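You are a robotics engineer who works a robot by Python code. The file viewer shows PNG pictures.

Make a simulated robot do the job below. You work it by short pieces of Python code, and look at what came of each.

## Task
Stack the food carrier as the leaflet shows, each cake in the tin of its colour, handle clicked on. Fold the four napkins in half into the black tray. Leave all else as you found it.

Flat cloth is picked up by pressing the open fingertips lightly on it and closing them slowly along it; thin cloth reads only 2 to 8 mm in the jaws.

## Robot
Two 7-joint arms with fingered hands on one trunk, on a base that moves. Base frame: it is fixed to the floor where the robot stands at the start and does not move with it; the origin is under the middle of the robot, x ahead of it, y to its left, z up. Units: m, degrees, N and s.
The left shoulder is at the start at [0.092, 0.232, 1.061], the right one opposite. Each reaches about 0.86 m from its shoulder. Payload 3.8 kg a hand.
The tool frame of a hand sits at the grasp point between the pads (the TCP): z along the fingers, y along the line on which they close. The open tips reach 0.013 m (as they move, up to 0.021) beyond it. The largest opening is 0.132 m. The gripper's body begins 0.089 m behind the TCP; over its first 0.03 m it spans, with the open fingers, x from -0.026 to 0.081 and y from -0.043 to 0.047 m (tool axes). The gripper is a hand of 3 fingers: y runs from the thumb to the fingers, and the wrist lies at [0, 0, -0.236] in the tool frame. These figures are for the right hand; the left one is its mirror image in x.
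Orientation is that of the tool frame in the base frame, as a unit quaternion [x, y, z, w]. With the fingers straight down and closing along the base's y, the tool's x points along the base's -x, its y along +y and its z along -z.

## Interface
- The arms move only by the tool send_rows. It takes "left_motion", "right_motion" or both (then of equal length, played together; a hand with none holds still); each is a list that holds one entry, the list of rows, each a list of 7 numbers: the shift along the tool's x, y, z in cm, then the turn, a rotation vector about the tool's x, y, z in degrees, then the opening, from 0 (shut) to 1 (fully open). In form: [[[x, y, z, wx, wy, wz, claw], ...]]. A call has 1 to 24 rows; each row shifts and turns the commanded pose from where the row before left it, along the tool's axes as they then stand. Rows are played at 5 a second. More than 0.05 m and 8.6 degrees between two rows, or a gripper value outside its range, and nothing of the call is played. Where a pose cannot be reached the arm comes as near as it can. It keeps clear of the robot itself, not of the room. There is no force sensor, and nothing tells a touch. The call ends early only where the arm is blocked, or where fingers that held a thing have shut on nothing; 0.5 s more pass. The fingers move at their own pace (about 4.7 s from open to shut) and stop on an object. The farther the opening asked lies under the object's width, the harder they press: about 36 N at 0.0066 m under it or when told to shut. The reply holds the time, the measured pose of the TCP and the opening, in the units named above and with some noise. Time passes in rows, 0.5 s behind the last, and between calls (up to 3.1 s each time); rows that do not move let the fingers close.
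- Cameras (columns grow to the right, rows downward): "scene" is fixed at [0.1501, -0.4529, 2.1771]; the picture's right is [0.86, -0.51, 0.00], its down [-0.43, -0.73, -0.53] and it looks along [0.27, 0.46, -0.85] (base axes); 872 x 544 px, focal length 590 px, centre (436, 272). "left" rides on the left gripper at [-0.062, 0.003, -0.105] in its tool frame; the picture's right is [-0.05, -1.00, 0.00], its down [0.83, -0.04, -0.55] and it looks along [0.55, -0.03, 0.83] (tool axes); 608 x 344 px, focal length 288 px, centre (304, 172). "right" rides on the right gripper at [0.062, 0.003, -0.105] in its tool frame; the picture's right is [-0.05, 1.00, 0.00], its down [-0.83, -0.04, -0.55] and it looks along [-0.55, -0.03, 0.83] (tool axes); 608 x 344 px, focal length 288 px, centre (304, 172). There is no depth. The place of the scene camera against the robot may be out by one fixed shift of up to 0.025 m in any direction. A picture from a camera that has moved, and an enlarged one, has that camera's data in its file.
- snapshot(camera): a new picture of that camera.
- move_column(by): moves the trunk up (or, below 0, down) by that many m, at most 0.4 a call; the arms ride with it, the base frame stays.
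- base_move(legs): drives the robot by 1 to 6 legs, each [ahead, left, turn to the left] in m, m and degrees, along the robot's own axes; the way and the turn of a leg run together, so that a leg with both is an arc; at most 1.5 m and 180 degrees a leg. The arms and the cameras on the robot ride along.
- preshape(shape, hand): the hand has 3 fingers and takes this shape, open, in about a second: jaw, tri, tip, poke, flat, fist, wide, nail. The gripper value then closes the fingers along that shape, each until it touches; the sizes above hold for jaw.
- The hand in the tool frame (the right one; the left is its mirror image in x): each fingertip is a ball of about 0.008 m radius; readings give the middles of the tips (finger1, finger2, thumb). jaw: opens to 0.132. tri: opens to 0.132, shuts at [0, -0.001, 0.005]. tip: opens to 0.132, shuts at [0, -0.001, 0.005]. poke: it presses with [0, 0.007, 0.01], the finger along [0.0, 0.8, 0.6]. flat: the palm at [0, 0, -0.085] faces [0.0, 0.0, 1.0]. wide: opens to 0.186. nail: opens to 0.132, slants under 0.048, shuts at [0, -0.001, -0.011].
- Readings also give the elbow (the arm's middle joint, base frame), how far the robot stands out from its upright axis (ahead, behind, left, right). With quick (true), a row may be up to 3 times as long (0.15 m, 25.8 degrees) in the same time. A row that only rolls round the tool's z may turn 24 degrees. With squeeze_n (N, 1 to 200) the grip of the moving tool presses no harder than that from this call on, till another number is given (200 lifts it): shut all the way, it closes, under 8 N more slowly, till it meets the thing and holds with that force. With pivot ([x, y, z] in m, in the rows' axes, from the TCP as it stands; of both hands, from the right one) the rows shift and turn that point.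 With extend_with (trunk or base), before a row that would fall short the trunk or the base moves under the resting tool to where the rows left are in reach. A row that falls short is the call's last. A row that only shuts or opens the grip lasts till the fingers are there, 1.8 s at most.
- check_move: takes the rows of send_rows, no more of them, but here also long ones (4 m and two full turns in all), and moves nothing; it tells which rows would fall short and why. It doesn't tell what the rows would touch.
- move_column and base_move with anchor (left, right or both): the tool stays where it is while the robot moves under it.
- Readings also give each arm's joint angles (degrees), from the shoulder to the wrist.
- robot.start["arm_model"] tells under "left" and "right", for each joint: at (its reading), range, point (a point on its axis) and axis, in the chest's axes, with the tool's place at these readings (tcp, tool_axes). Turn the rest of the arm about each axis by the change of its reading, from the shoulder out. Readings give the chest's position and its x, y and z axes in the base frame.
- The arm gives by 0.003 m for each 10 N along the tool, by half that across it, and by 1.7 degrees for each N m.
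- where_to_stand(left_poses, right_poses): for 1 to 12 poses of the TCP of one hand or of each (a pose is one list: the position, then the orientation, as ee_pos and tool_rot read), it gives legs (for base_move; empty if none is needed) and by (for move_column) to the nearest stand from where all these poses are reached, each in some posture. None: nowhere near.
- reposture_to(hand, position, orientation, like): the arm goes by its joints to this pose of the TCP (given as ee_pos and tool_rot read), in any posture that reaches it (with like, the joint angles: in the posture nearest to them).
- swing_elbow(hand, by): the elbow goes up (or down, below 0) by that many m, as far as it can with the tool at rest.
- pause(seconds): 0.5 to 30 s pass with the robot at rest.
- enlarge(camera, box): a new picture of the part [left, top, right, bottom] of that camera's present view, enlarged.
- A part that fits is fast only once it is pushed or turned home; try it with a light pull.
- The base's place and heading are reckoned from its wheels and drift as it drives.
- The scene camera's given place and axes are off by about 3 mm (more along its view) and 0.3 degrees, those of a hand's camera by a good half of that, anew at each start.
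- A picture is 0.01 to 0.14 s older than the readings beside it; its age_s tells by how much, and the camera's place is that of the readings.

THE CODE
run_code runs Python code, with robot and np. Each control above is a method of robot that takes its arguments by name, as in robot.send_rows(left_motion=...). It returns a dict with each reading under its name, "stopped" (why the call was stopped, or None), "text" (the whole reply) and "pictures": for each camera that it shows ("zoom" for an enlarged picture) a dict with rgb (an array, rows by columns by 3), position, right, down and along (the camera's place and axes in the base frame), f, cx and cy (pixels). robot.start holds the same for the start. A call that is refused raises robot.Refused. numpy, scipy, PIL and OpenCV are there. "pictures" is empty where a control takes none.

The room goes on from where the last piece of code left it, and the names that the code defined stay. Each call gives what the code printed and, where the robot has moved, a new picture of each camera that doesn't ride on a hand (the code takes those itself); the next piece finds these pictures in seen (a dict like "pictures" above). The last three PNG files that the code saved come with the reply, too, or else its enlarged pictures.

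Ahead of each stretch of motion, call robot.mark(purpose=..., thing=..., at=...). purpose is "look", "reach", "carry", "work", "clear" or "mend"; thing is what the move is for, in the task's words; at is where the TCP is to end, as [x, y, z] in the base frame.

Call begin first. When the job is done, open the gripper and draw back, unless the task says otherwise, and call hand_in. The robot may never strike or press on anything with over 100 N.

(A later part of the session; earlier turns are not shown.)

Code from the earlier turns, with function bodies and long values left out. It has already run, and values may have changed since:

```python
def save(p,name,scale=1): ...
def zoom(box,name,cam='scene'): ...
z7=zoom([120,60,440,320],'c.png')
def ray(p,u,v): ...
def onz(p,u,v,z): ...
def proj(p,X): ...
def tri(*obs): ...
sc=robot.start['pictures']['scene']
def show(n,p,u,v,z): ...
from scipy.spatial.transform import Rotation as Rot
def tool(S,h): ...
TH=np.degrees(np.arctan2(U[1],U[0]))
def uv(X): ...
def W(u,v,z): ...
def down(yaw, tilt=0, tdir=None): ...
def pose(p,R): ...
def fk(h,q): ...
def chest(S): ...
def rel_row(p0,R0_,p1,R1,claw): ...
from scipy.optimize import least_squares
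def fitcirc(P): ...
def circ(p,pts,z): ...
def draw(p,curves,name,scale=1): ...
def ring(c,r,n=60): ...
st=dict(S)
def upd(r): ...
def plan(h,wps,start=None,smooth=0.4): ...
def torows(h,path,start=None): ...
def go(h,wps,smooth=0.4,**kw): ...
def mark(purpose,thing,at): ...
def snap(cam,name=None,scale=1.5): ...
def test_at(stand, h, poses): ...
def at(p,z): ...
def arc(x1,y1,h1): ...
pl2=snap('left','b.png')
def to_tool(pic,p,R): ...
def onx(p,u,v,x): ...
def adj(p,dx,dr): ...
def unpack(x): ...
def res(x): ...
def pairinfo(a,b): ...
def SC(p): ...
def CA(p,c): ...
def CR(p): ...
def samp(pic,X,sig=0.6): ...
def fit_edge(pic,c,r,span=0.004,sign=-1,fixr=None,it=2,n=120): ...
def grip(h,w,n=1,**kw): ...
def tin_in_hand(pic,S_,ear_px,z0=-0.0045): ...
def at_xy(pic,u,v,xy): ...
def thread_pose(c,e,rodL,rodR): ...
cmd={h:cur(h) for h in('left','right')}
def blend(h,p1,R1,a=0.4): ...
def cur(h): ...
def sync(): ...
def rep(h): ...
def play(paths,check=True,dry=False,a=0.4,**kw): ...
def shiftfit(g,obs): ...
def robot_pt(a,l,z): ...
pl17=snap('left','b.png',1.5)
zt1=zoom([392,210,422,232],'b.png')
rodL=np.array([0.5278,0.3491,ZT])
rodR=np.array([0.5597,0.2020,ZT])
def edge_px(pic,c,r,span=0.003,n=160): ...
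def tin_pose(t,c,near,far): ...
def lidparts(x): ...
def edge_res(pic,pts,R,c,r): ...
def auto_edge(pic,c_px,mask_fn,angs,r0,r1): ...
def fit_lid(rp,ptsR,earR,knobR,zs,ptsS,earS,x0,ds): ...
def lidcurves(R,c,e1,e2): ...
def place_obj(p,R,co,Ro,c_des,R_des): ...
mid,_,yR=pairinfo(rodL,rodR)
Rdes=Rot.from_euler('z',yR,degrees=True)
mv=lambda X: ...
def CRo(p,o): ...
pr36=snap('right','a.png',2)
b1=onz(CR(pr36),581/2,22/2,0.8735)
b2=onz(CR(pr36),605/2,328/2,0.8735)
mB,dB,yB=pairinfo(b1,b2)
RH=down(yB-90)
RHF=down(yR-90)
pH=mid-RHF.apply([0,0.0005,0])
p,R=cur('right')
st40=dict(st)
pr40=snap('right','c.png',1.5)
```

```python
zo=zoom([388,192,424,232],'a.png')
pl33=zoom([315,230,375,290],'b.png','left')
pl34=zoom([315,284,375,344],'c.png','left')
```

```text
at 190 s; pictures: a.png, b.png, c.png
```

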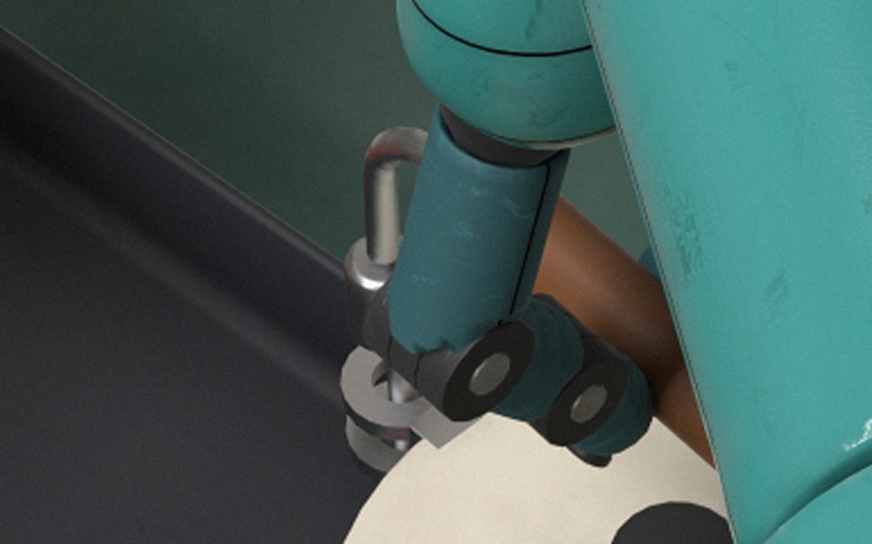

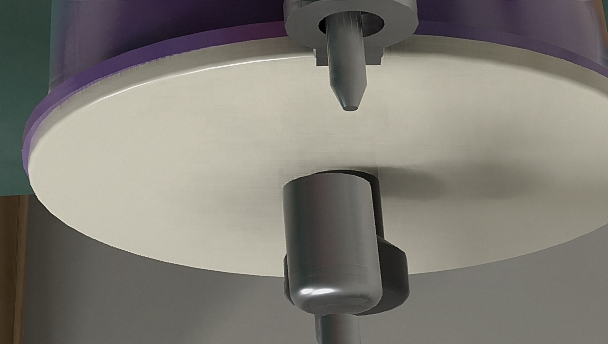

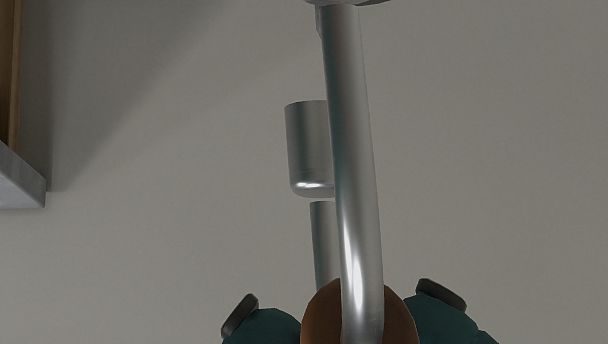

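```python
RL=at(rodL,1.0125); RR=at(rodR,1.0125)
# left camera and scene camera shifted into the frame of the rods
def calib(pic,obs,sig=0.004):
    f=lambda x:np.concatenate([(proj(adj(pic,x[:3],x[3:]),np.array(X))-q)/s for X,q,s in obs]+[x[:3]/sig,x[3:]/0.006])
    so=least_squares(f,np.zeros(6),x_scale=0.001); print('calib',so.x[:3]*1000,np.degrees(so.x[3:]),so.fun.round(1)); return so.x
def conv(q,a,b): 
    d=ray(a,*q); return proj(b,d[0]+d[1])
xl=calib(pl33,[(RL,np.array([351,107.]),1.5),(RR,conv((328,40),pl34,pl33),3),(at(RL,1.002),np.array([346,22.]),[1.5,30])])
LL=lambda p:adj(p,xl[:3],xl[3:])
dSc=RL-onz(SC(zt1),380,214,1.0125); SS=lambda p:adj(SC(p),dSc,np.zeros(3)); print(dSc)
p40,R40=tool(st40,'right')
def hparts(x):
    R=Rot.from_euler('z',x[5])*Rot.from_rotvec([x[3],x[4],0]); c=x[:3]; H=x[6]; hs=x[7]
    g=lambda y,z:c+R.apply([0,y,z])
    return R,c,dict(bL=g(.0754,-H),bR=g(-.0754,-H),tL=g(.0754,-H+hs),tR=g(-.0754,-H+hs),eL=g(.044,0),eR=g(-.044,0),wL=g(.0754,-0.025))
def fit_handle(obs,x0):
    def f(x):
        R,c,Q=hparts(x); r=[(proj(pic,Q[n])-np.array(q))/np.array(s) for pic,n,q,s in obs]
        return np.concatenate(r+[[(x[6]-0.061)/0.002,(x[7]-0.016)/0.002]])
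    so=least_squares(f,x0,x_scale=[.001]*3+[.01]*3+[.001]*2); R,c,Q=hparts(so.x)
    print('c',c,'pitch,roll,yaw',np.degrees(so.x[3:6]),so.x[6:],'res',so.fun.round(1)); print('L',(Q['bL']-RL)*1000,'R',(Q['bR']-RR)*1000); return R,c,Q,so.x
obs=[(LL(pl33),'bL',(328,186),(1.5,4)),(LL(pl33),'tL',(337,298),(1.5,4)),(LL(pl34),'bR',(315,107),(2,4)),(LL(pl34),'tR',(321,189),(2,4)),(LL(pl34),'eL',(359,335),(2,15)),(SS(zo),'tL',(382,262),(2.5,4)),(CR(pr40),'eL',(438/1.5,58/1.5),(1.5,3)),(CR(pr40),'eR',(461/1.5,340/1.5),(1.5,4))]
Rh,ch,Qh,xh=fit_handle(obs,np.r_[p40-[0,0,0.0045],0,0,np.radians(yR),0.061,0.016])
```

```text
calib [-3.1146  2.0509 -2.2676] [-0.1352  0.0136 -0.2754] [ 0.1 -0.3 -0.4  0.5 -0.   0.8 -0.8  0.5 -0.6 -0.4  0.  -0.8]
[ 0.0005 -0.002   0.    ]
c [0.541  0.2742 1.0845] pitch,roll,yaw [-0.667   1.2138 12.608 ] [0.0588 0.017 ] res [-0.5 -0.2  0.6 -0.7  0.   0.2  0.5 -0.   0.7 -0.3 -0.6 -0.5 -0.8  1.9
 -1.1  0.4 -1.1  0.5]
L [-4.3336 -2.2676 12.3447] R [-3.301  -2.3172 14.1001]
at 190 s; pictures: none, as the robot has not moved
```

```python
mb=(Qh['bL']+Qh['bR'])/2
pN,RN=place_obj(p40,R40,mb,Rh,(RL+RR)/2+[0,0,0.003],Rdes)
go('right',[(pN+[0,0,0.004],RN,None,0.02),(pN,RN,None,0.02)])
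st41=dict(st); pr41=snap('right')
zo=zoom([388,196,424,236],'a.png')
pl33=zoom([315,230,375,290],'b.png','left')
pl34=zoom([315,280,375,340],'c.png','left')
```

```text
right [0.5458 0.2768 1.0784] uv [0.2475 0.5489] w 0.0133 q [155.6, 43.6, -83.6, 89.2, 127.2, -95.4, 64.5] elb [0.4499, -0.0061, 1.263]
  err mm [ 0.1119 -0.2759  0.0445] deg [-0.22 -0.11 -0.03] rows 5
at 191 s; pictures: scene, a.png, b.png, c.png
```

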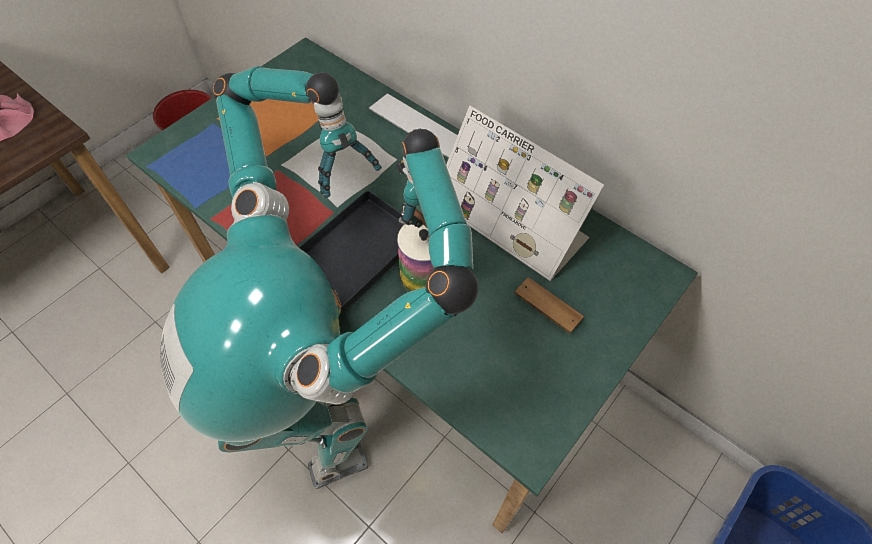

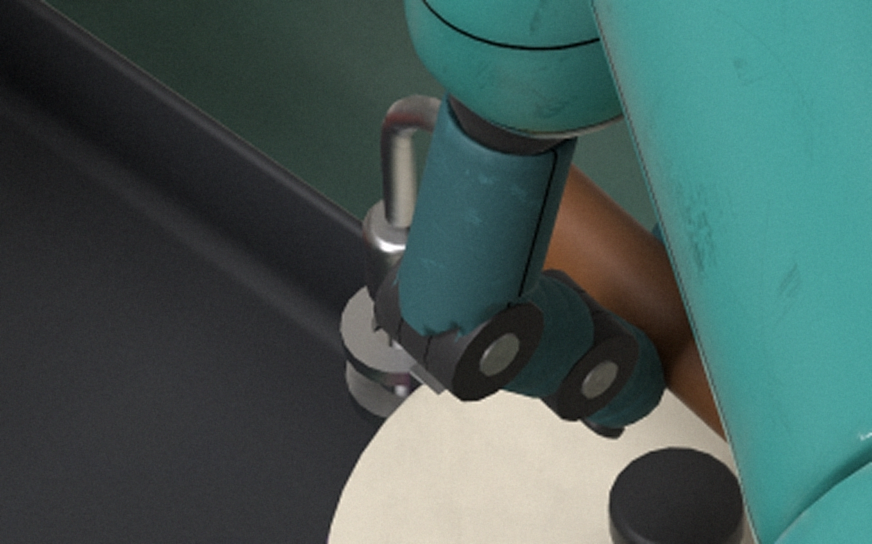

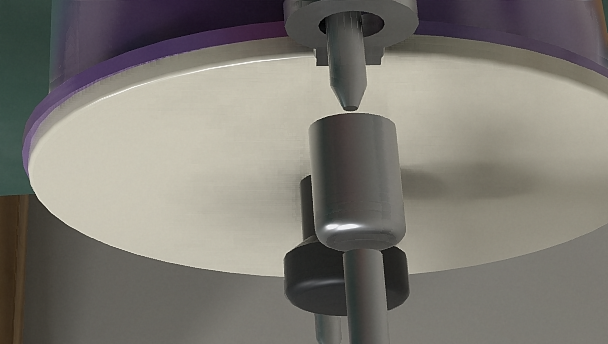

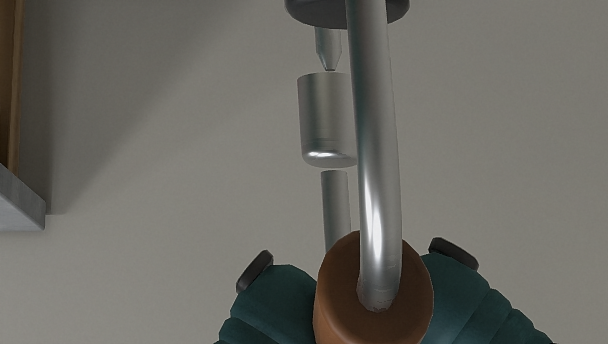

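```python
xl=calib(pl33,[(RL,np.array([351,107.]),1.5),(RR,conv((330,70),pl34,pl33),1.5),(at(RL,1.002),np.array([346,22.]),[1.5,30])])
p41,R41=tool(st41,'right')
obs=[(LL(pl33),'bL',(352,127),(1.5,4)),(LL(pl33),'tL',(361,233),(1.5,4)),(LL(pl34),'bR',(326.5,79),(2,4)),(LL(pl34),'tR',(331,158),(2,4)),(LL(pl34),'eL',(376,295),(2,8)),(SS(zo),'tL',(401,226),(2.5,4)),(CR(pr41),'eL',(438/1.5,58/1.5),(1.5,3)),(CR(pr41),'eR',(461/1.5,340/1.5),(1.5,4))]
Rh,ch,Qh,xh=fit_handle(obs,np.r_[p41-[0,0,0.0045],0,0,np.radians(yR),0.061,0.016])
mb=(Qh['bL']+Qh['bR'])/2; corr=(RL+RR)/2-mb; print(corr)
assert np.linalg.norm(corr[:2])<0.002
pc,Rc_=cur('right'); pc=pc+[corr[0],corr[1],0]
mark('work','handle',pc-[0,0,0.016])
go('right',[(pc-[0,0,0.001],Rc_,None,0.01),(pc-[0,0,0.015],Rc_,None,0.015)],a=0.0)
pl35=zoom([315,220,375,280],'b.png','left')
pl36=zoom([315,270,375,330],'c.png','left')
```

```text
calib [-1.5858 -0.2556 -1.7746] [ 0.1747  0.0592 -0.4771] [ 0.3  0.  -0.5 -0.1  0.1  0.8 -0.4 -0.1 -0.4  0.5  0.2 -1.4]
c [0.5437 0.2747 1.0746] pitch,roll,yaw [ 0.3103  0.256  11.9807] [0.0596 0.0167] res [-0.1 -0.3  0.2 -0.5 -0.1  0.3  0.6  0.   0.9 -0.5 -1.  -0.4 -0.6  2.4
 -1.4  0.5 -0.7  0.4]
L [-0.0836 -0.3838  2.9729] R [-0.6825 -0.7972  2.1561]
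[ 0.0004  0.0006 -0.0026]
right [0.5459 0.2784 1.065 ] uv [0.2481 0.5503] w 0.0135 q [154.4, 43.7, -83.8, 90.9, 126.2, -93.9, 65.3] elb [0.4541, -0.008, 1.258]
  err mm [-0.2159  0.844   1.6267] deg [ 0.03 -0.05 -0.02] rows 8
at 193 s; pictures: scene, b.png, c.png
```

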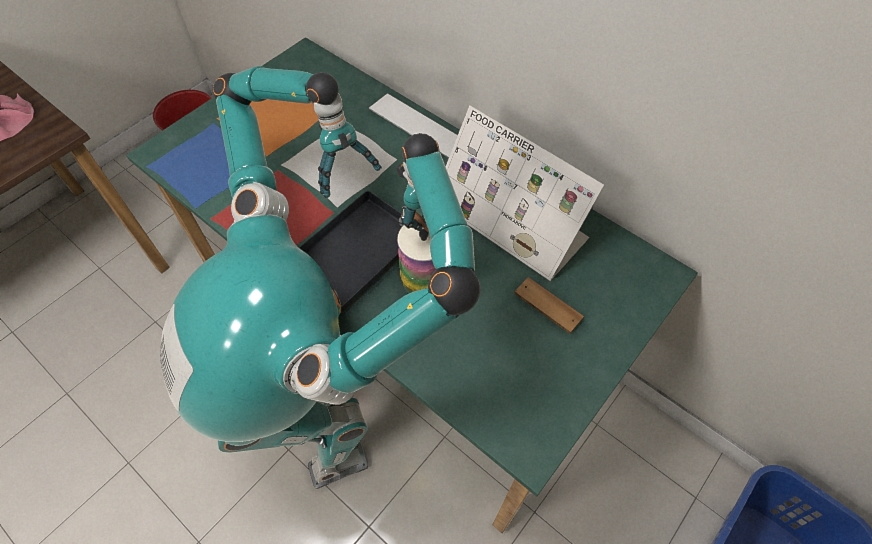

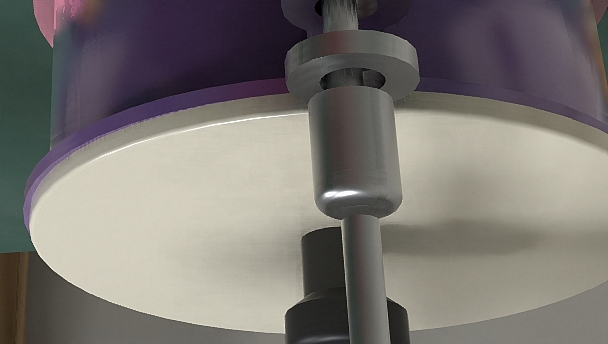

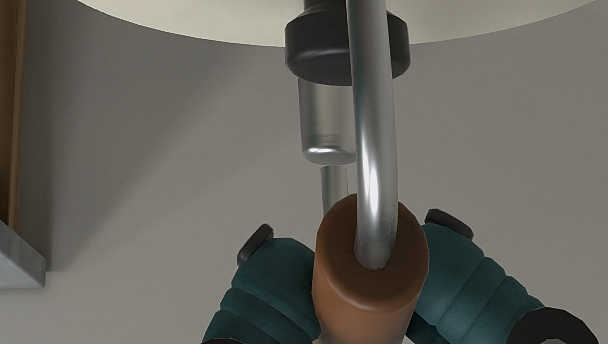

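```python
z0_=cur('right')[0][2]
def press(dz,v=0.01):
    p,R=cur('right'); tgt=p-[0,0,dz]
    rows=torows('right',plan('right',[(tgt,R,None,v)],smooth=0.2))
    r=upd(robot.send_rows(right_motion=[rows])); cmd['right']=(tgt,R)
    m=np.array(st['right_ee_pos']); print('cmd',round(tgt[2],4),'meas',m,'give mm',round((m[2]-tgt[2])*1000,1),'w',st['right_width'],st['right_fingertips'])
    if r['stopped']: print(r['text'])
    return m[2]-tgt[2]
press(0.006)
pl37=zoom([315,220,375,280],'a.png','left')
pl38=zoom([315,270,375,330],'b.png','left')
pr42=snap('right','c.png',1.5)
```

```text
cmd 1.0574 meas [0.5461 0.2783 1.0641] give mm 6.7 w 0.0138 [[0.012, 0.0141, 0.0053], [-0.0117, 0.0139, 0.0039], [0.0003, -0.0139, 0.0023]]
at 193 s; pictures: scene, a.png, b.png, c.png
```

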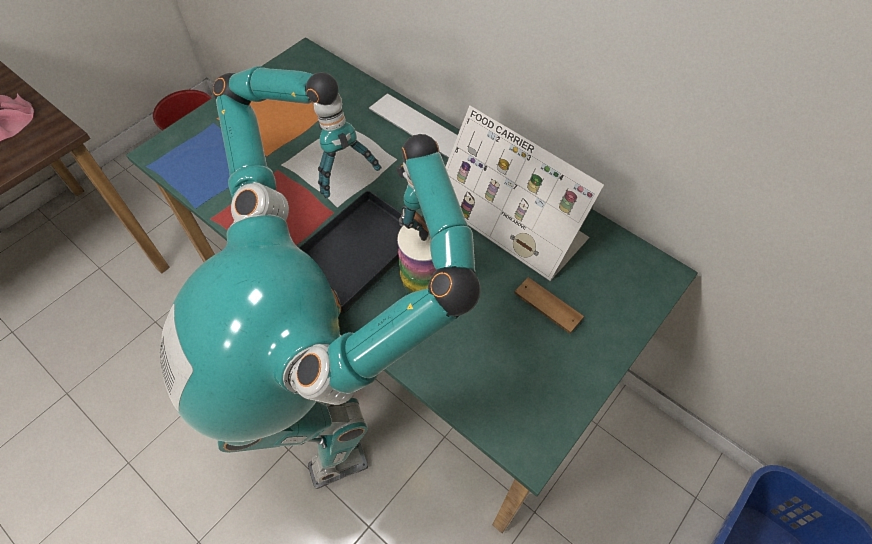

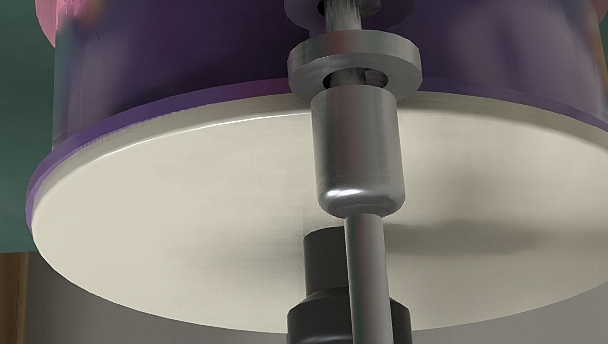

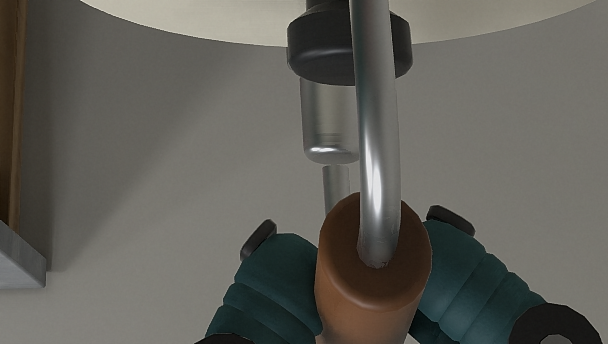

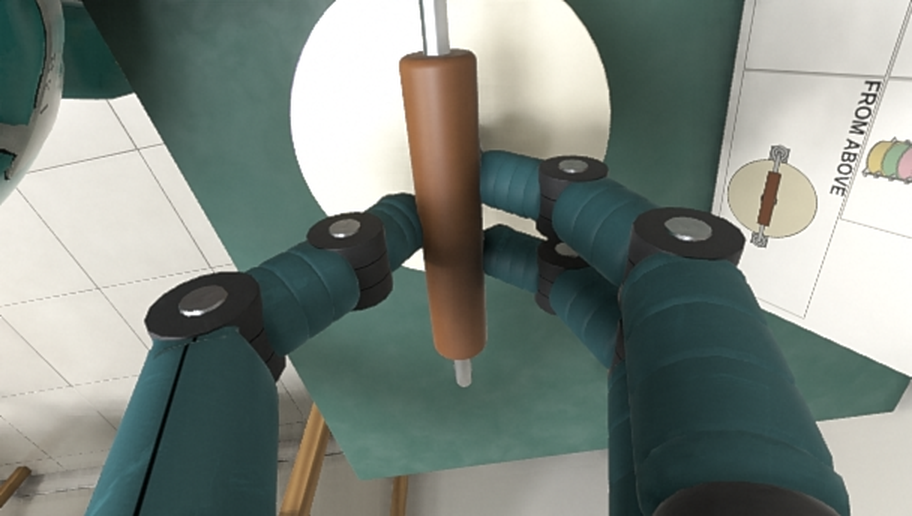

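```python
press(0.0065)
pl39=zoom([315,220,375,280],'a.png','left')
pl40=zoom([315,270,375,330],'b.png','left')
pr43=snap('right','c.png',1.5)
```

```text
cmd 1.0509 meas [0.5451 0.2783 1.0621] give mm 11.2 w 0.0151 [[0.012, 0.0141, 0.0053], [-0.0123, 0.0152, 0.0038], [-0.0003, -0.0121, 0.002]]
at 195 s; pictures: scene, a.png, b.png, c.png
```

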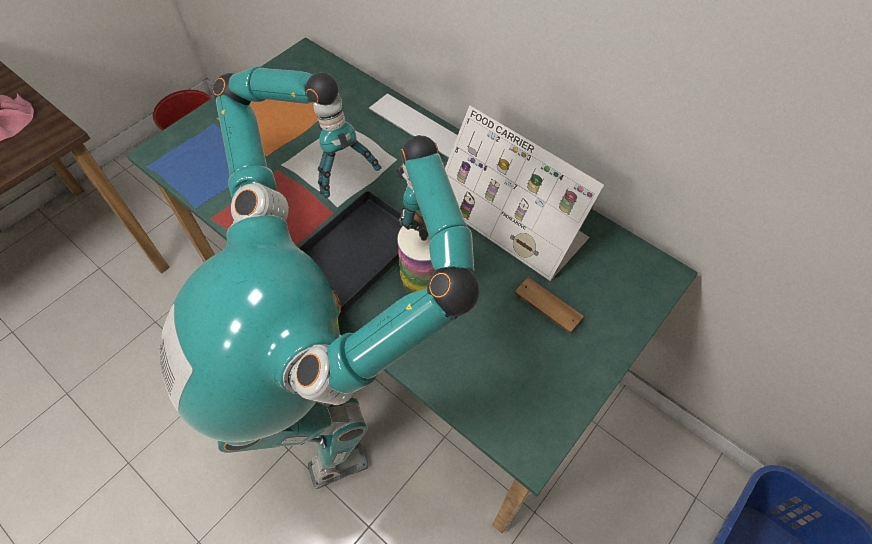

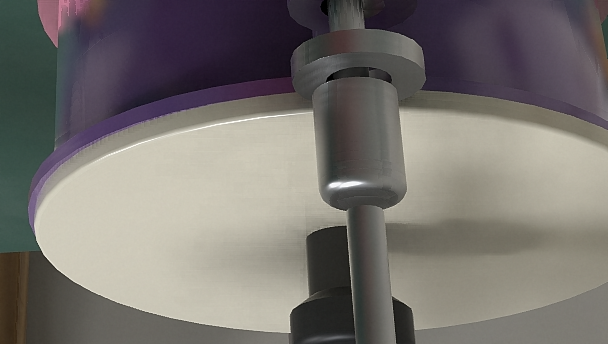

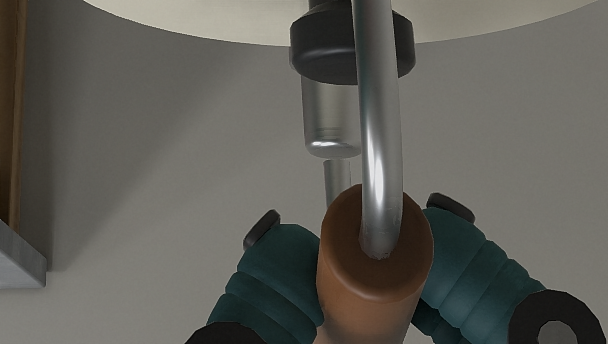

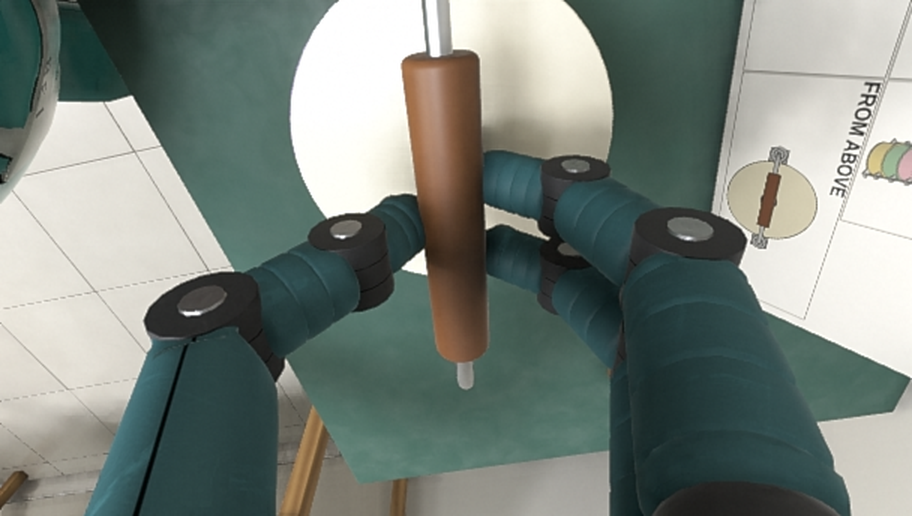

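```python
mark('work','handle',at(cur('right')[0],1.069))
press(-0.018,v=0.02)
pl41=zoom([315,220,375,280],'a.png','left')
pl42=zoom([315,270,375,330],'b.png','left')
pl43=zoom([280,90,400,290],'c.png','left')
```

```text
cmd 1.0689 meas [0.5479 0.2775 1.0649] give mm -4.0 w 0.0146 [[0.012, 0.0141, 0.0053], [-0.0112, 0.0157, 0.0052], [-0.0003, -0.0129, 0.0032]]
at 196 s; pictures: scene, a.png, b.png, c.png
```

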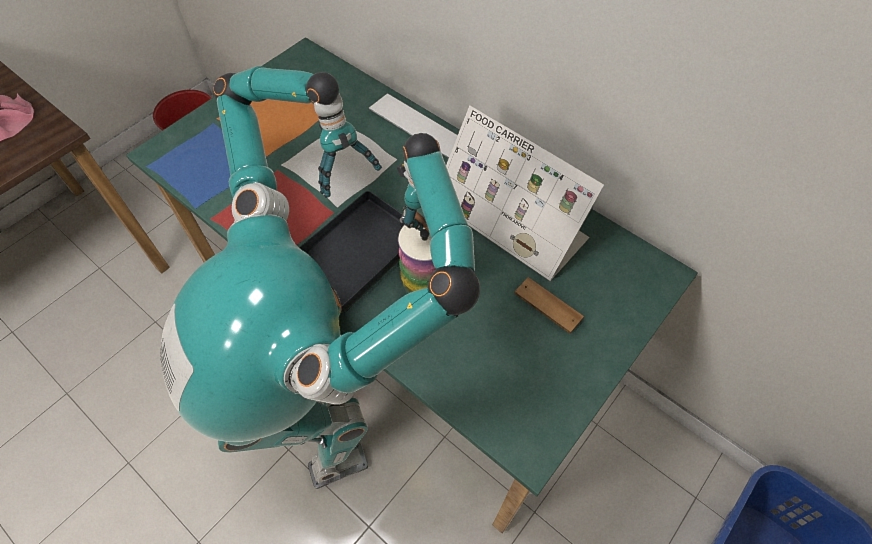

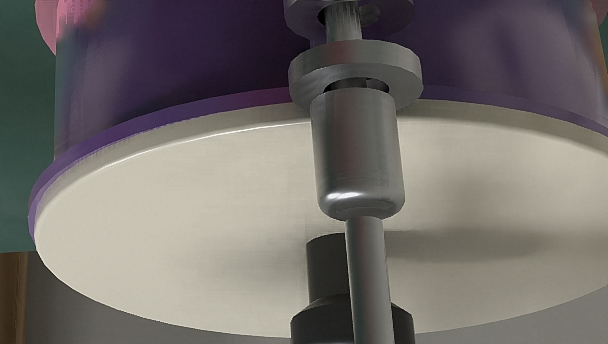

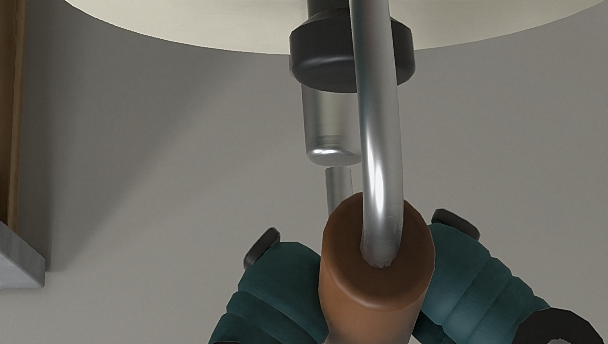

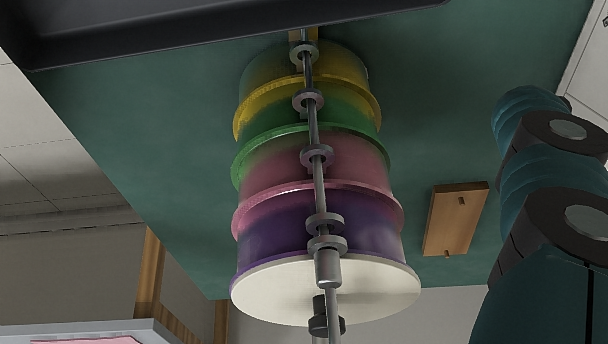

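```python
press(0.0062,v=0.015)
p,R=cur('right')
mark('clear','handle',p+[0,0,0.05])
grip('right',0.04,squeeze_n=200)
go('right',[(p+[0,0,0.04],None,0.045,0.1),(W(0.10,0.40,1.09),down(-30),0.05,0.2)])
zv12=zoom([375,185,485,310],'a.png')
pl44=zoom([315,220,375,280],'b.png','left')
zn1=zoom([120,60,440,320],'c.png')
```

```text
cmd 1.0627 meas [0.5466 0.2778 1.0642] give mm 1.5 w 0.0146 [[0.012, 0.0141, 0.0053], [-0.0119, 0.0148, 0.004], [-0.0003, -0.0129, 0.0032]]
right w 0.0403 [[0.0121, 0.0282, 0.0051], [-0.0123, 0.0273, 0.0049], [0.0006, -0.0286, 0.0033]] [0.5472, 0.2779, 1.0627] t 199.4
right [0.4566 0.088  1.09  ] uv [0.1012 0.3999] w 0.0507 q [148.5, 78.1, -68.4, 118.1, 133.2, -106.5, 16.9] elb [0.3731, -0.1801, 1.221]
  err mm [1.1321 0.2558 0.    ] deg [ 0.24 -0.42  0.34] rows 11
at 202 s; pictures: scene, a.png, b.png, c.png
```

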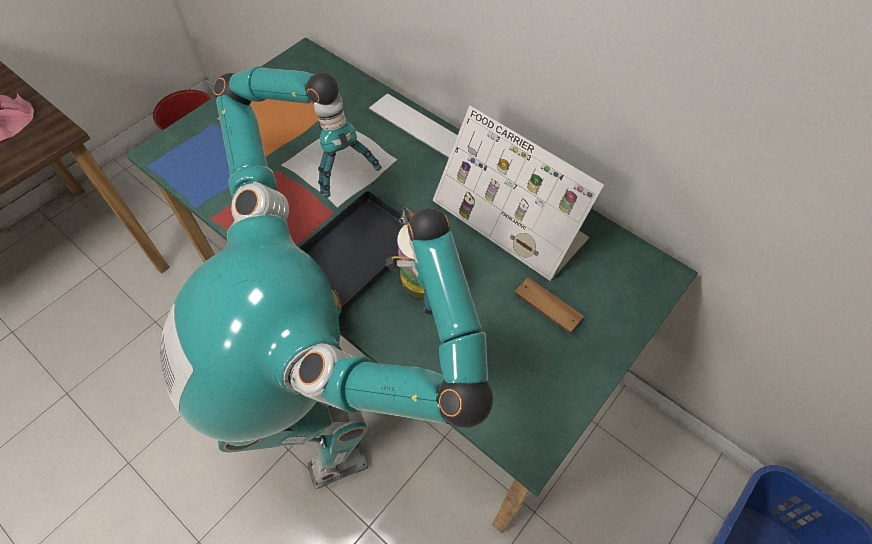

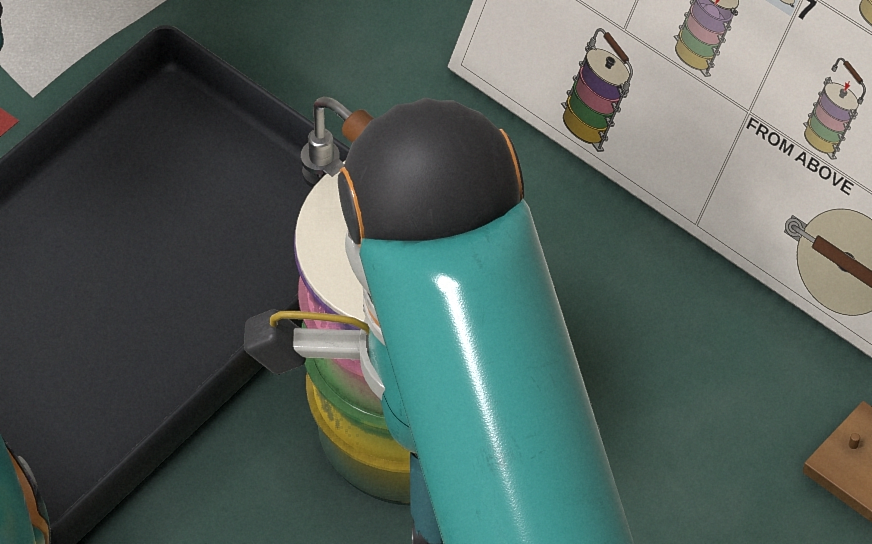

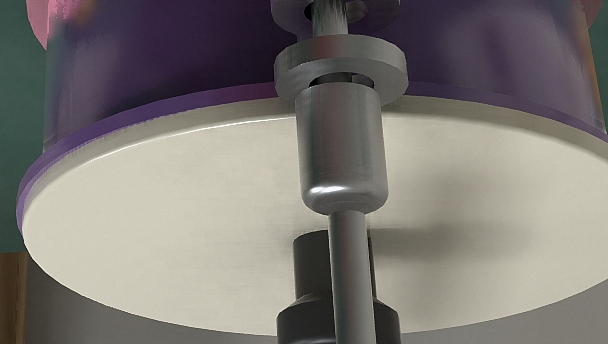

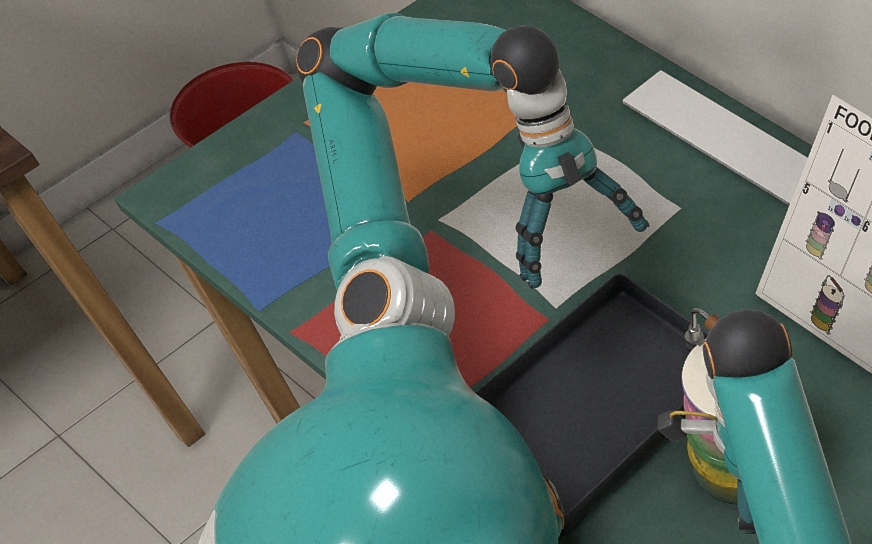

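```python
Z7=SC(z7); zN=0.801
g=lambda u,v,z=zN:uv(onz(Z7,u,v,z))
gl=lambda u,v:uv(onz(pl2,u/1.5,v/1.5,zN)-np.array([0,-0.0075,0]))
# corners: near-right, far-right, far-left, near-left
NAP=dict(red=[g(430,413),g(548,319),g(429,230),g(291,332)],white=[g(556,308),g(681,208),g(564,129),g(439,220)],
 blue=[g(258,309),gl(141,218),g(298,132),g(157,223)],orange=[gl(122,196),g(533,114),g(430,42),g(305,122)])
for n,c in NAP.items():
    c=NAP[n]=np.array(c); print(n,c.round(3).tolist(),'sides',np.linalg.norm(c-np.roll(c,-1,0),axis=1).round(3),'mid near/far',(c[0]+c[3])/2,(c[1]+c[2])/2)
print('table',g(115,201,0.8),uv(onz(SC(sc),538,493,0.8)),uv(onz(SC(sc),306,38,0.8)),uv(onz(SC(sc),697,273,0.8)))
for z in (0.82,0.825,0.83): print('tray',z,[g(*q,z).round(3) for q in [(446,424),(562,522),(738,358),(621,274)]],[uv(onz(pl17,q[0]/1.5,q[1]/1.5,z)-np.array([0,-0.0075,0])).round(3) for q in [(390,459),(606,476),(713,154),(419,116)]])
print('table2',uv(onz(SC(sc),88,135,0.75)),'leg',uv(onz(SC(sc),162,268,0.0)),'own leg',uv(onz(SC(sc),500,528,0.0)))
zn2=zoom([140,75,335,230],'a.png')
print(st['robot x, y, heading'],uv(st['robot x, y, heading'][:2]))
```

```text
red [[0.038, 0.914], [0.25, 0.909], [0.252, 1.16], [0.003, 1.162]] sides [0.212 0.251 0.249 0.251] mid near/far [0.0201 1.0382] [0.2509 1.0341]
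white [[0.271, 0.914], [0.524, 0.908], [0.528, 1.158], [0.275, 1.163]] sides [0.254 0.25  0.253 0.249] mid near/far [0.2727 1.0386] [0.5262 1.0334]
blue [[-0.002, 1.23], [0.248, 1.214], [0.255, 1.467], [0.001, 1.473]] sides [0.251 0.253 0.254 0.243] mid near/far [-0.0004  1.3517] [0.2515 1.3407]
orange [[0.271, 1.224], [0.52, 1.219], [0.527, 1.469], [0.276, 1.476]] sides [0.249 0.25  0.251 0.253] mid near/far [0.2733 1.3501] [0.5234 1.3442]
table [-0.0134  1.559 ] [-0.0057  0.001 ] [0.7488 1.5638] [0.7504 0.0028]
tray 0.82 [array([0.034, 0.872]), array([0.03 , 0.654]), array([0.361, 0.654]), array([0.364, 0.875])] [array([0.006, 0.867]), array([0.009, 0.632]), array([0.358, 0.643]), array([0.357, 0.87 ])]
tray 0.825 [array([0.032, 0.869]), array([0.028, 0.652]), array([0.358, 0.651]), array([0.362, 0.872])] [array([0.012, 0.867]), array([0.014, 0.635]), array([0.358, 0.646]), array([0.357, 0.869])]
tray 0.83 [array([0.031, 0.866]), array([0.027, 0.649]), array([0.356, 0.649]), array([0.359, 0.869])] [array([0.018, 0.867]), array([0.02 , 0.638]), array([0.359, 0.65 ]), array([0.358, 0.869])]
table2 [-0.0288  1.7946] leg [-0.0848  1.7939] own leg [0.0308 0.0391]
[0.1301, 0.2804, -4.3] [-0.144   0.6889]
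at 202 s; pictures: a.png
```

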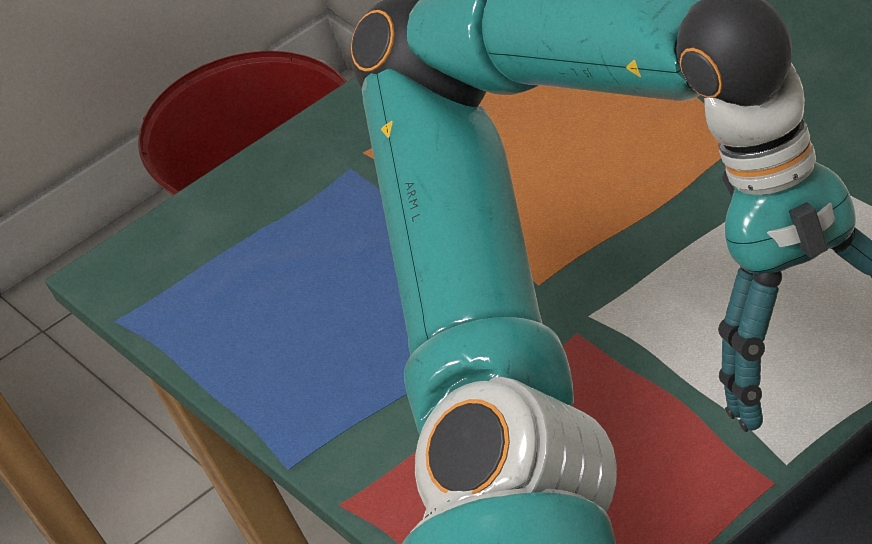

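```python
RV=down(TH)
def RT_(t): return down(TH,t,TH-90)   # fingers lean toward the right (-v), wrist to the left
def test2(stand,seq):
    x0,y0,h0=st['robot x, y, heading']; Rz=Rot.from_euler('z',h0-stand[2],degrees=True); rows={}
    for k,h in enumerate(('left','right')):
        p0,R0_=cur(h); rr=[]
        for s in seq:
            p,R=s[k]; q=Rz.apply(np.array(p)-[stand[0],stand[1],0])+[x0,y0,0]; Q=Rz*R
            rr.append(rel_row(p0,R0_,q,Q,0.3)); p0,R0_=q,Q
        rows[h+'_motion']=[rr]
    t=robot.check_move(**rows)['text'].split('\n'); return [x[:230] for x in t if 'fingertips' not in x]
def pair(uc,v,z,R=None,d=0.195,vf=None):
    R=RV if R is None else R
    return ((W(uc+d/2,v if vf is None else vf,z),R),(W(uc-d/2,v,z),R))
def stand(u,v,psi): return [*W(u,v,0)[:2],TH+psi]
tray_seq=[pair(0.19,0.80,0.98,RT_(10)),pair(0.19,0.70,0.93,RT_(20)),pair(0.19,0.825,0.83,RT_(25)),pair(0.19,0.85,0.95,RT_(10))]
for nm,uc,v,cands in (('red',0.125,1.036,[(-0.27,0.88,0),(-0.30,0.92,0),(-0.27,0.95,-15),(-0.25,1.0,-25)]),('white',0.40,1.036,[(-0.19,0.90,0),(-0.19,0.95,-10),(-0.21,0.98,-15)])):
    for c in cands:
        print(nm,c,test2(stand(*c),[pair(uc,0.95,1.0),pair(uc,v,0.9),pair(uc,v,0.812),pair(uc,v,0.98)]+tray_seq))
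```

```text
red (-0.27, 0.88, 0) ['every row is in reach']
red (-0.3, 0.92, 0) ['left hand would fall short: row 6 (row 6: the arm is stretched; short by 0.013 m and 1.0 degrees; another posture of the arm reaches the last pose; with extend_with the robot looks for a place from which the rows are in reach)']
red (-0.27, 0.95, -15) ['every row is in reach']
red (-0.25, 1.0, -25) ['every row is in reach']
white (-0.19, 0.9, 0) ['left hand would fall short: row 1, 2, 4 (row 1: the arm is stretched; short by 0.031 m and 7.0 degrees; another posture of the arm reaches the last pose; with extend_with the robot looks for a place from which the rows are in reac', 'right hand would fall short: row 2, 3, 6 (row 2: the arm would meet the other arm; short by 0.122 m and 0.0 degrees; another posture of the arm reaches the last pose; with extend_with the robot looks for a place from which the row']
white (-0.19, 0.95, -10) ['every row is in reach']
white (-0.21, 0.98, -15) ['left hand would fall short: row 1 (row 1: the arm is stretched; short by 0.01 m and 2.0 degrees; another posture of the arm reaches the last pose; with extend_with the robot looks for a place from which the rows are in reach)']
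at 202 s; pictures: scene
```

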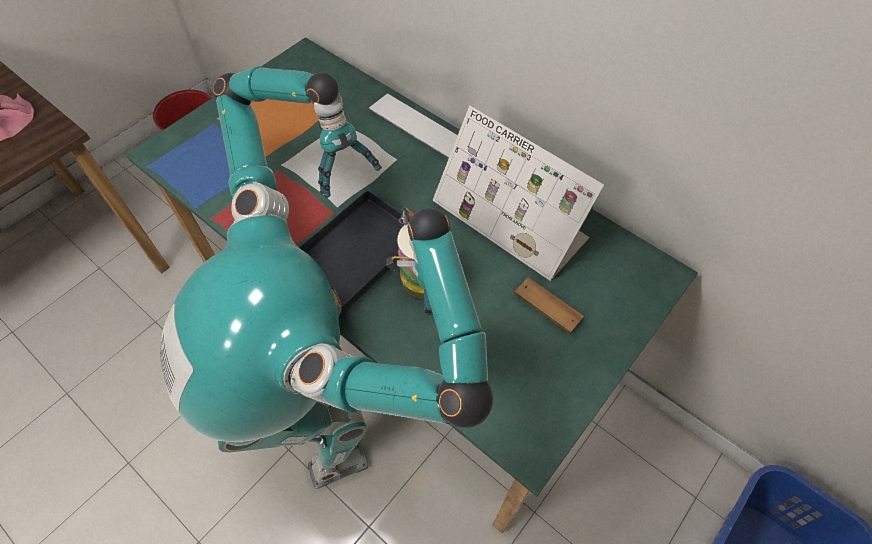

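```python
def go2(seq,smooth=0.4,**kw):
    """seq: list of (pairpose,width,speed); both hands timed together"""
    durs=[];prev=[cur('left'),cur('right')]
    for pp_,w,v in seq:
        d=max(max(np.linalg.norm(pp_[k][0]-prev[k][0])/v,np.degrees((prev[k][1].inv()*pp_[k][1]).magnitude())/39) for k in (0,1)); durs.append(max(d,0.021)); prev=pp_
    paths={}
    for k,h in enumerate(('left','right')):
        wps=[];q=cur(h)[0]
        for (pp_,w,v),d in zip(seq,durs):
            L=np.linalg.norm(pp_[k][0]-q); 
            pt=pp_[k][0] if L>1e-6 else pp_[k][0]+[0,0,2e-6]
            wps.append((pt,pp_[k][1],w,max(L,2e-6)/d)); q=pt
        paths[h]=plan(h,wps,smooth=smooth)
    return play(paths,**kw)
S1=stand(-0.25,1.0,-25)
mark('reach','red napkin',W(0.222,1.035,0.812))
r=upd(robot.base_move(legs=[arc(*S1)])); sync(); print(st['robot x, y, heading'],S1); rep('left'); rep('right')
go2([(pair(0.125,1.036,0.90),0.05,0.2)])
pl45=snap('left','a.png',2); pr45=snap('right','b.png',2)
zn3=zoom([190,130,350,280],'c.png')
```

```text
[-0.0747, 0.5392, -5.8] [np.float64(-0.07229917904257366), np.float64(0.5393655550077566), np.float64(-5.810736006875846)]
left [0.2732 0.7496 1.0398] uv [0.1454 1.085 ] w 0.1321 q [147.2, 112.8, -78.6, 130.6, -44.6, 91.5, 65.0] elb [0.1138, 1.0581, 1.148]
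right [0.2506 0.3328 1.0896] uv [-0.0129  0.6988] w 0.0507 q [148.6, 78.1, -68.5, 118.2, 133.2, -106.5, 17.1] elb [0.1611, 0.0671, 1.221]
left [0.3608 0.7297 0.9002] uv [0.2216 1.0374] w 0.0507 q [130.6, 89.5, -88.1, 127.0, -72.0, 85.1, -1.0] elb [0.2341, 0.9992, 1.1539]
  err mm [-1.3149  1.0288  0.2   ] deg [ 0.07  0.25 -0.08] rows 12
right [0.1779 0.6651 0.9002] uv [0.0276 1.0365] w 0.0507 q [144.0, 14.0, -76.8, 106.0, 109.8, -80.6, 7.1] elb [0.2822, 0.3882, 1.1759]
  err mm [-0.0495  0.5233  0.2   ] deg [-0.21 -0.15 -0.3 ] rows 12
at 208 s; pictures: scene, a.png, b.png, c.png
```

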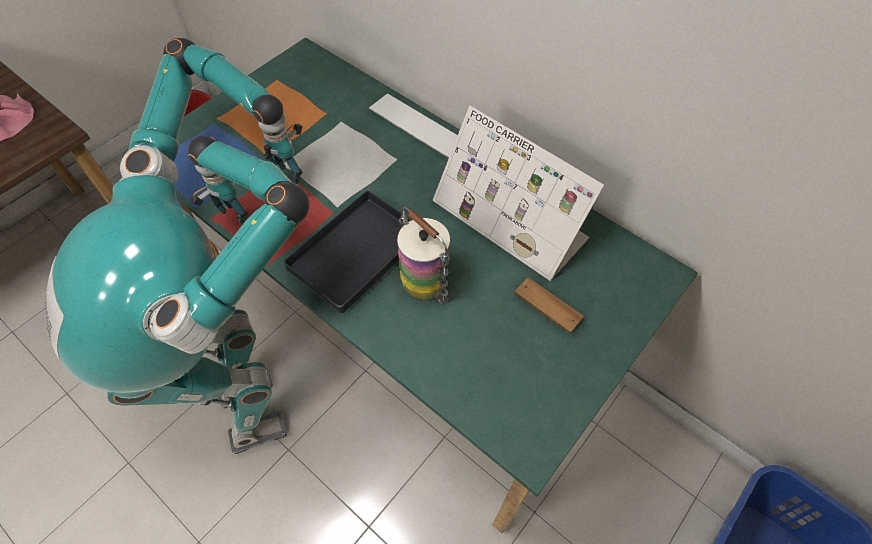

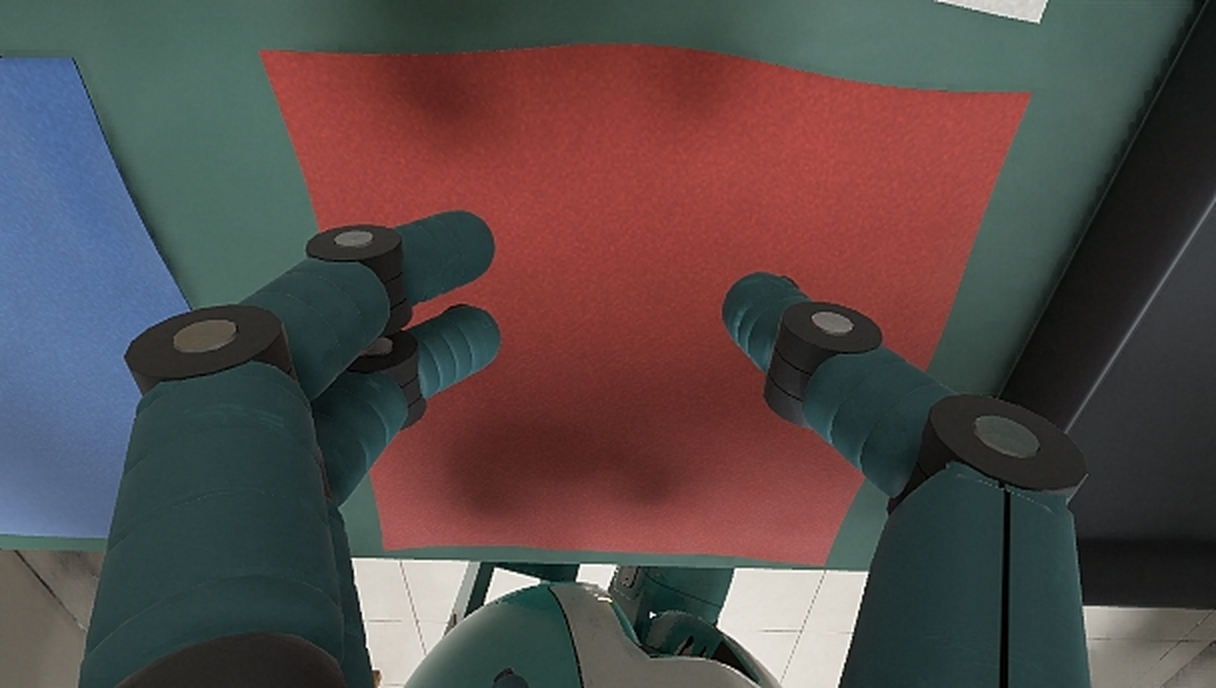

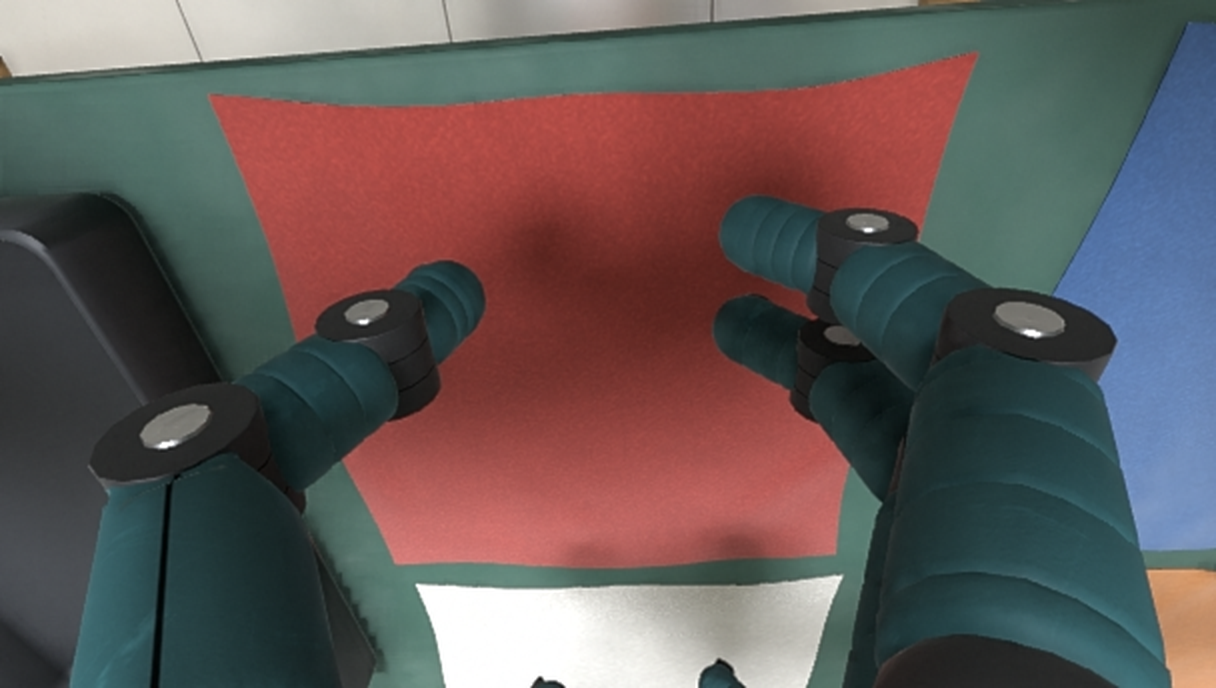

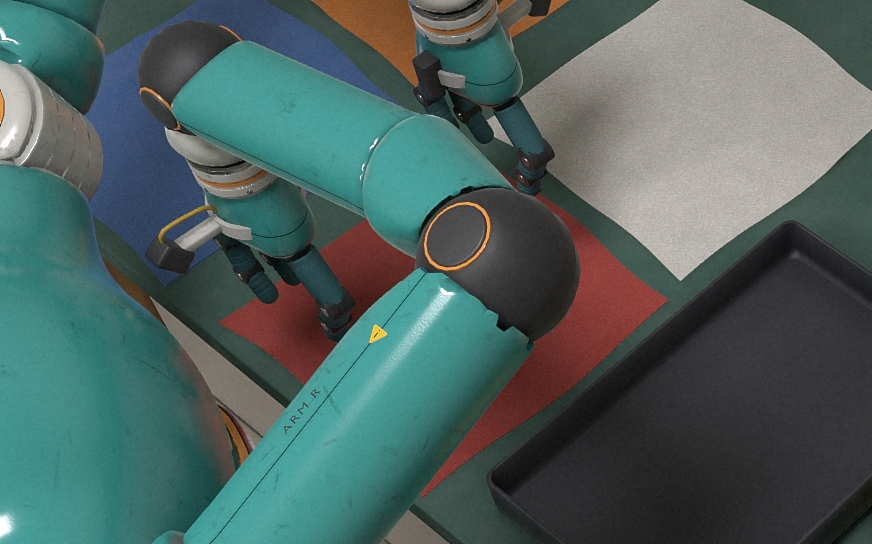

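```python
def uvp(pic,u,v,z=0.801,s=2): return uv(onz(pic,u/s,v/s,z))
L=[uvp(pl45,*q) for q in [(826,566),(1032,93),(259,50),(384,549)]]; print('L',np.array(L), 'far edge mid',uvp(pl45,620,44))
Rr_=[uvp(CR(pr45),*q) for q in [(208,94),(395,563),(836,555),(978,53)]]; print('R',np.array(Rr_),'near edge mid',uvp(CR(pr45),600,94))
print('sides L',uvp(pl45,1000,180),uvp(pl45,297,165),'sides R',uvp(CR(pr45),245,180),uvp(CR(pr45),945,150))
print('scene',uv(onz(SC(zn3),421,497,0.801)),uv(onz(SC(zn3),668,300,0.801)),uv(onz(SC(zn3),219,321,0.801)))
print('corner heights',tri((pl45,1032/2,93/2),(CR(pr45),395/2,563/2)),tri((pl45,826/2,566/2),(CR(pr45),208/2,94/2)))
```

```text
L [[-0.0017  0.9009]
 [ 0.2524  0.8993]
 [ 0.2525  1.1502]
 [ 0.0004  1.1526]] far edge mid [0.26   1.0357]
R [[-0.005   0.9029]
 [ 0.2446  0.8993]
 [ 0.2484  1.1479]
 [-0.0029  1.1525]] near edge mid [0.0024 1.0326]
sides L [0.2234 0.8974] [0.2162 1.1473] sides R [0.0239 0.9035] [0.0271 1.15  ]
scene [-0.0038  0.9135] [0.25   0.9069] [0.002 1.164]
corner heights (array([0.4357, 0.6058, 0.7959]), [0.0, 0.0]) (array([0.1923, 0.5259, 0.7985]), [0.0008, 0.0008])
at 208 s; pictures: none, as the robot has not moved
```

```python
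def P2(far,near,z,R=None,zr=None):
    R=RV if R is None else R
    return ((W(far[0],far[1],z),R),(W(near[0],near[1],z if zr is None else zr),R))
far=np.array([0.230,1.0240]); near=np.array([0.030,1.0275])
go2([(P2(far,near,0.825),0.05,0.12),(P2(far,near,0.812),0.05,0.03)],a=0.0)
print(st['left_fingertips'],st['right_fingertips'])
pl46=snap('left','a.png',1.5); pr46=snap('right','b.png',1.5)
```

```text
left [0.3735 0.7196 0.8178] uv [0.2303 1.0237] w 0.0515 q [122.4, 84.3, -94.1, 126.7, -83.4, 75.0, 2.2] elb [0.2601, 0.986, 1.128]
  err mm [ 0.3575 -0.2031  5.8   ] deg [ 0.28 -0.3   0.15] rows 8
right [0.1817 0.6585 0.8154] uv [0.029 1.029] w 0.0502 q [137.2, 11.6, -85.9, 109.1, 99.7, -72.9, 9.5] elb [0.2949, 0.3911, 1.1311]
  err mm [-1.4045  1.1293  3.4   ] deg [ 0.6  -0.13  0.26] rows 8
[[-0.0122, 0.0327, 0.0057], [0.0118, 0.0334, 0.0044], [-0.0009, -0.0334, 0.004]] [[0.0121, 0.0327, 0.0056], [-0.0118, 0.0323, 0.0055], [-0.0003, -0.0335, 0.0046]]
at 210 s; pictures: scene, a.png, b.png
```

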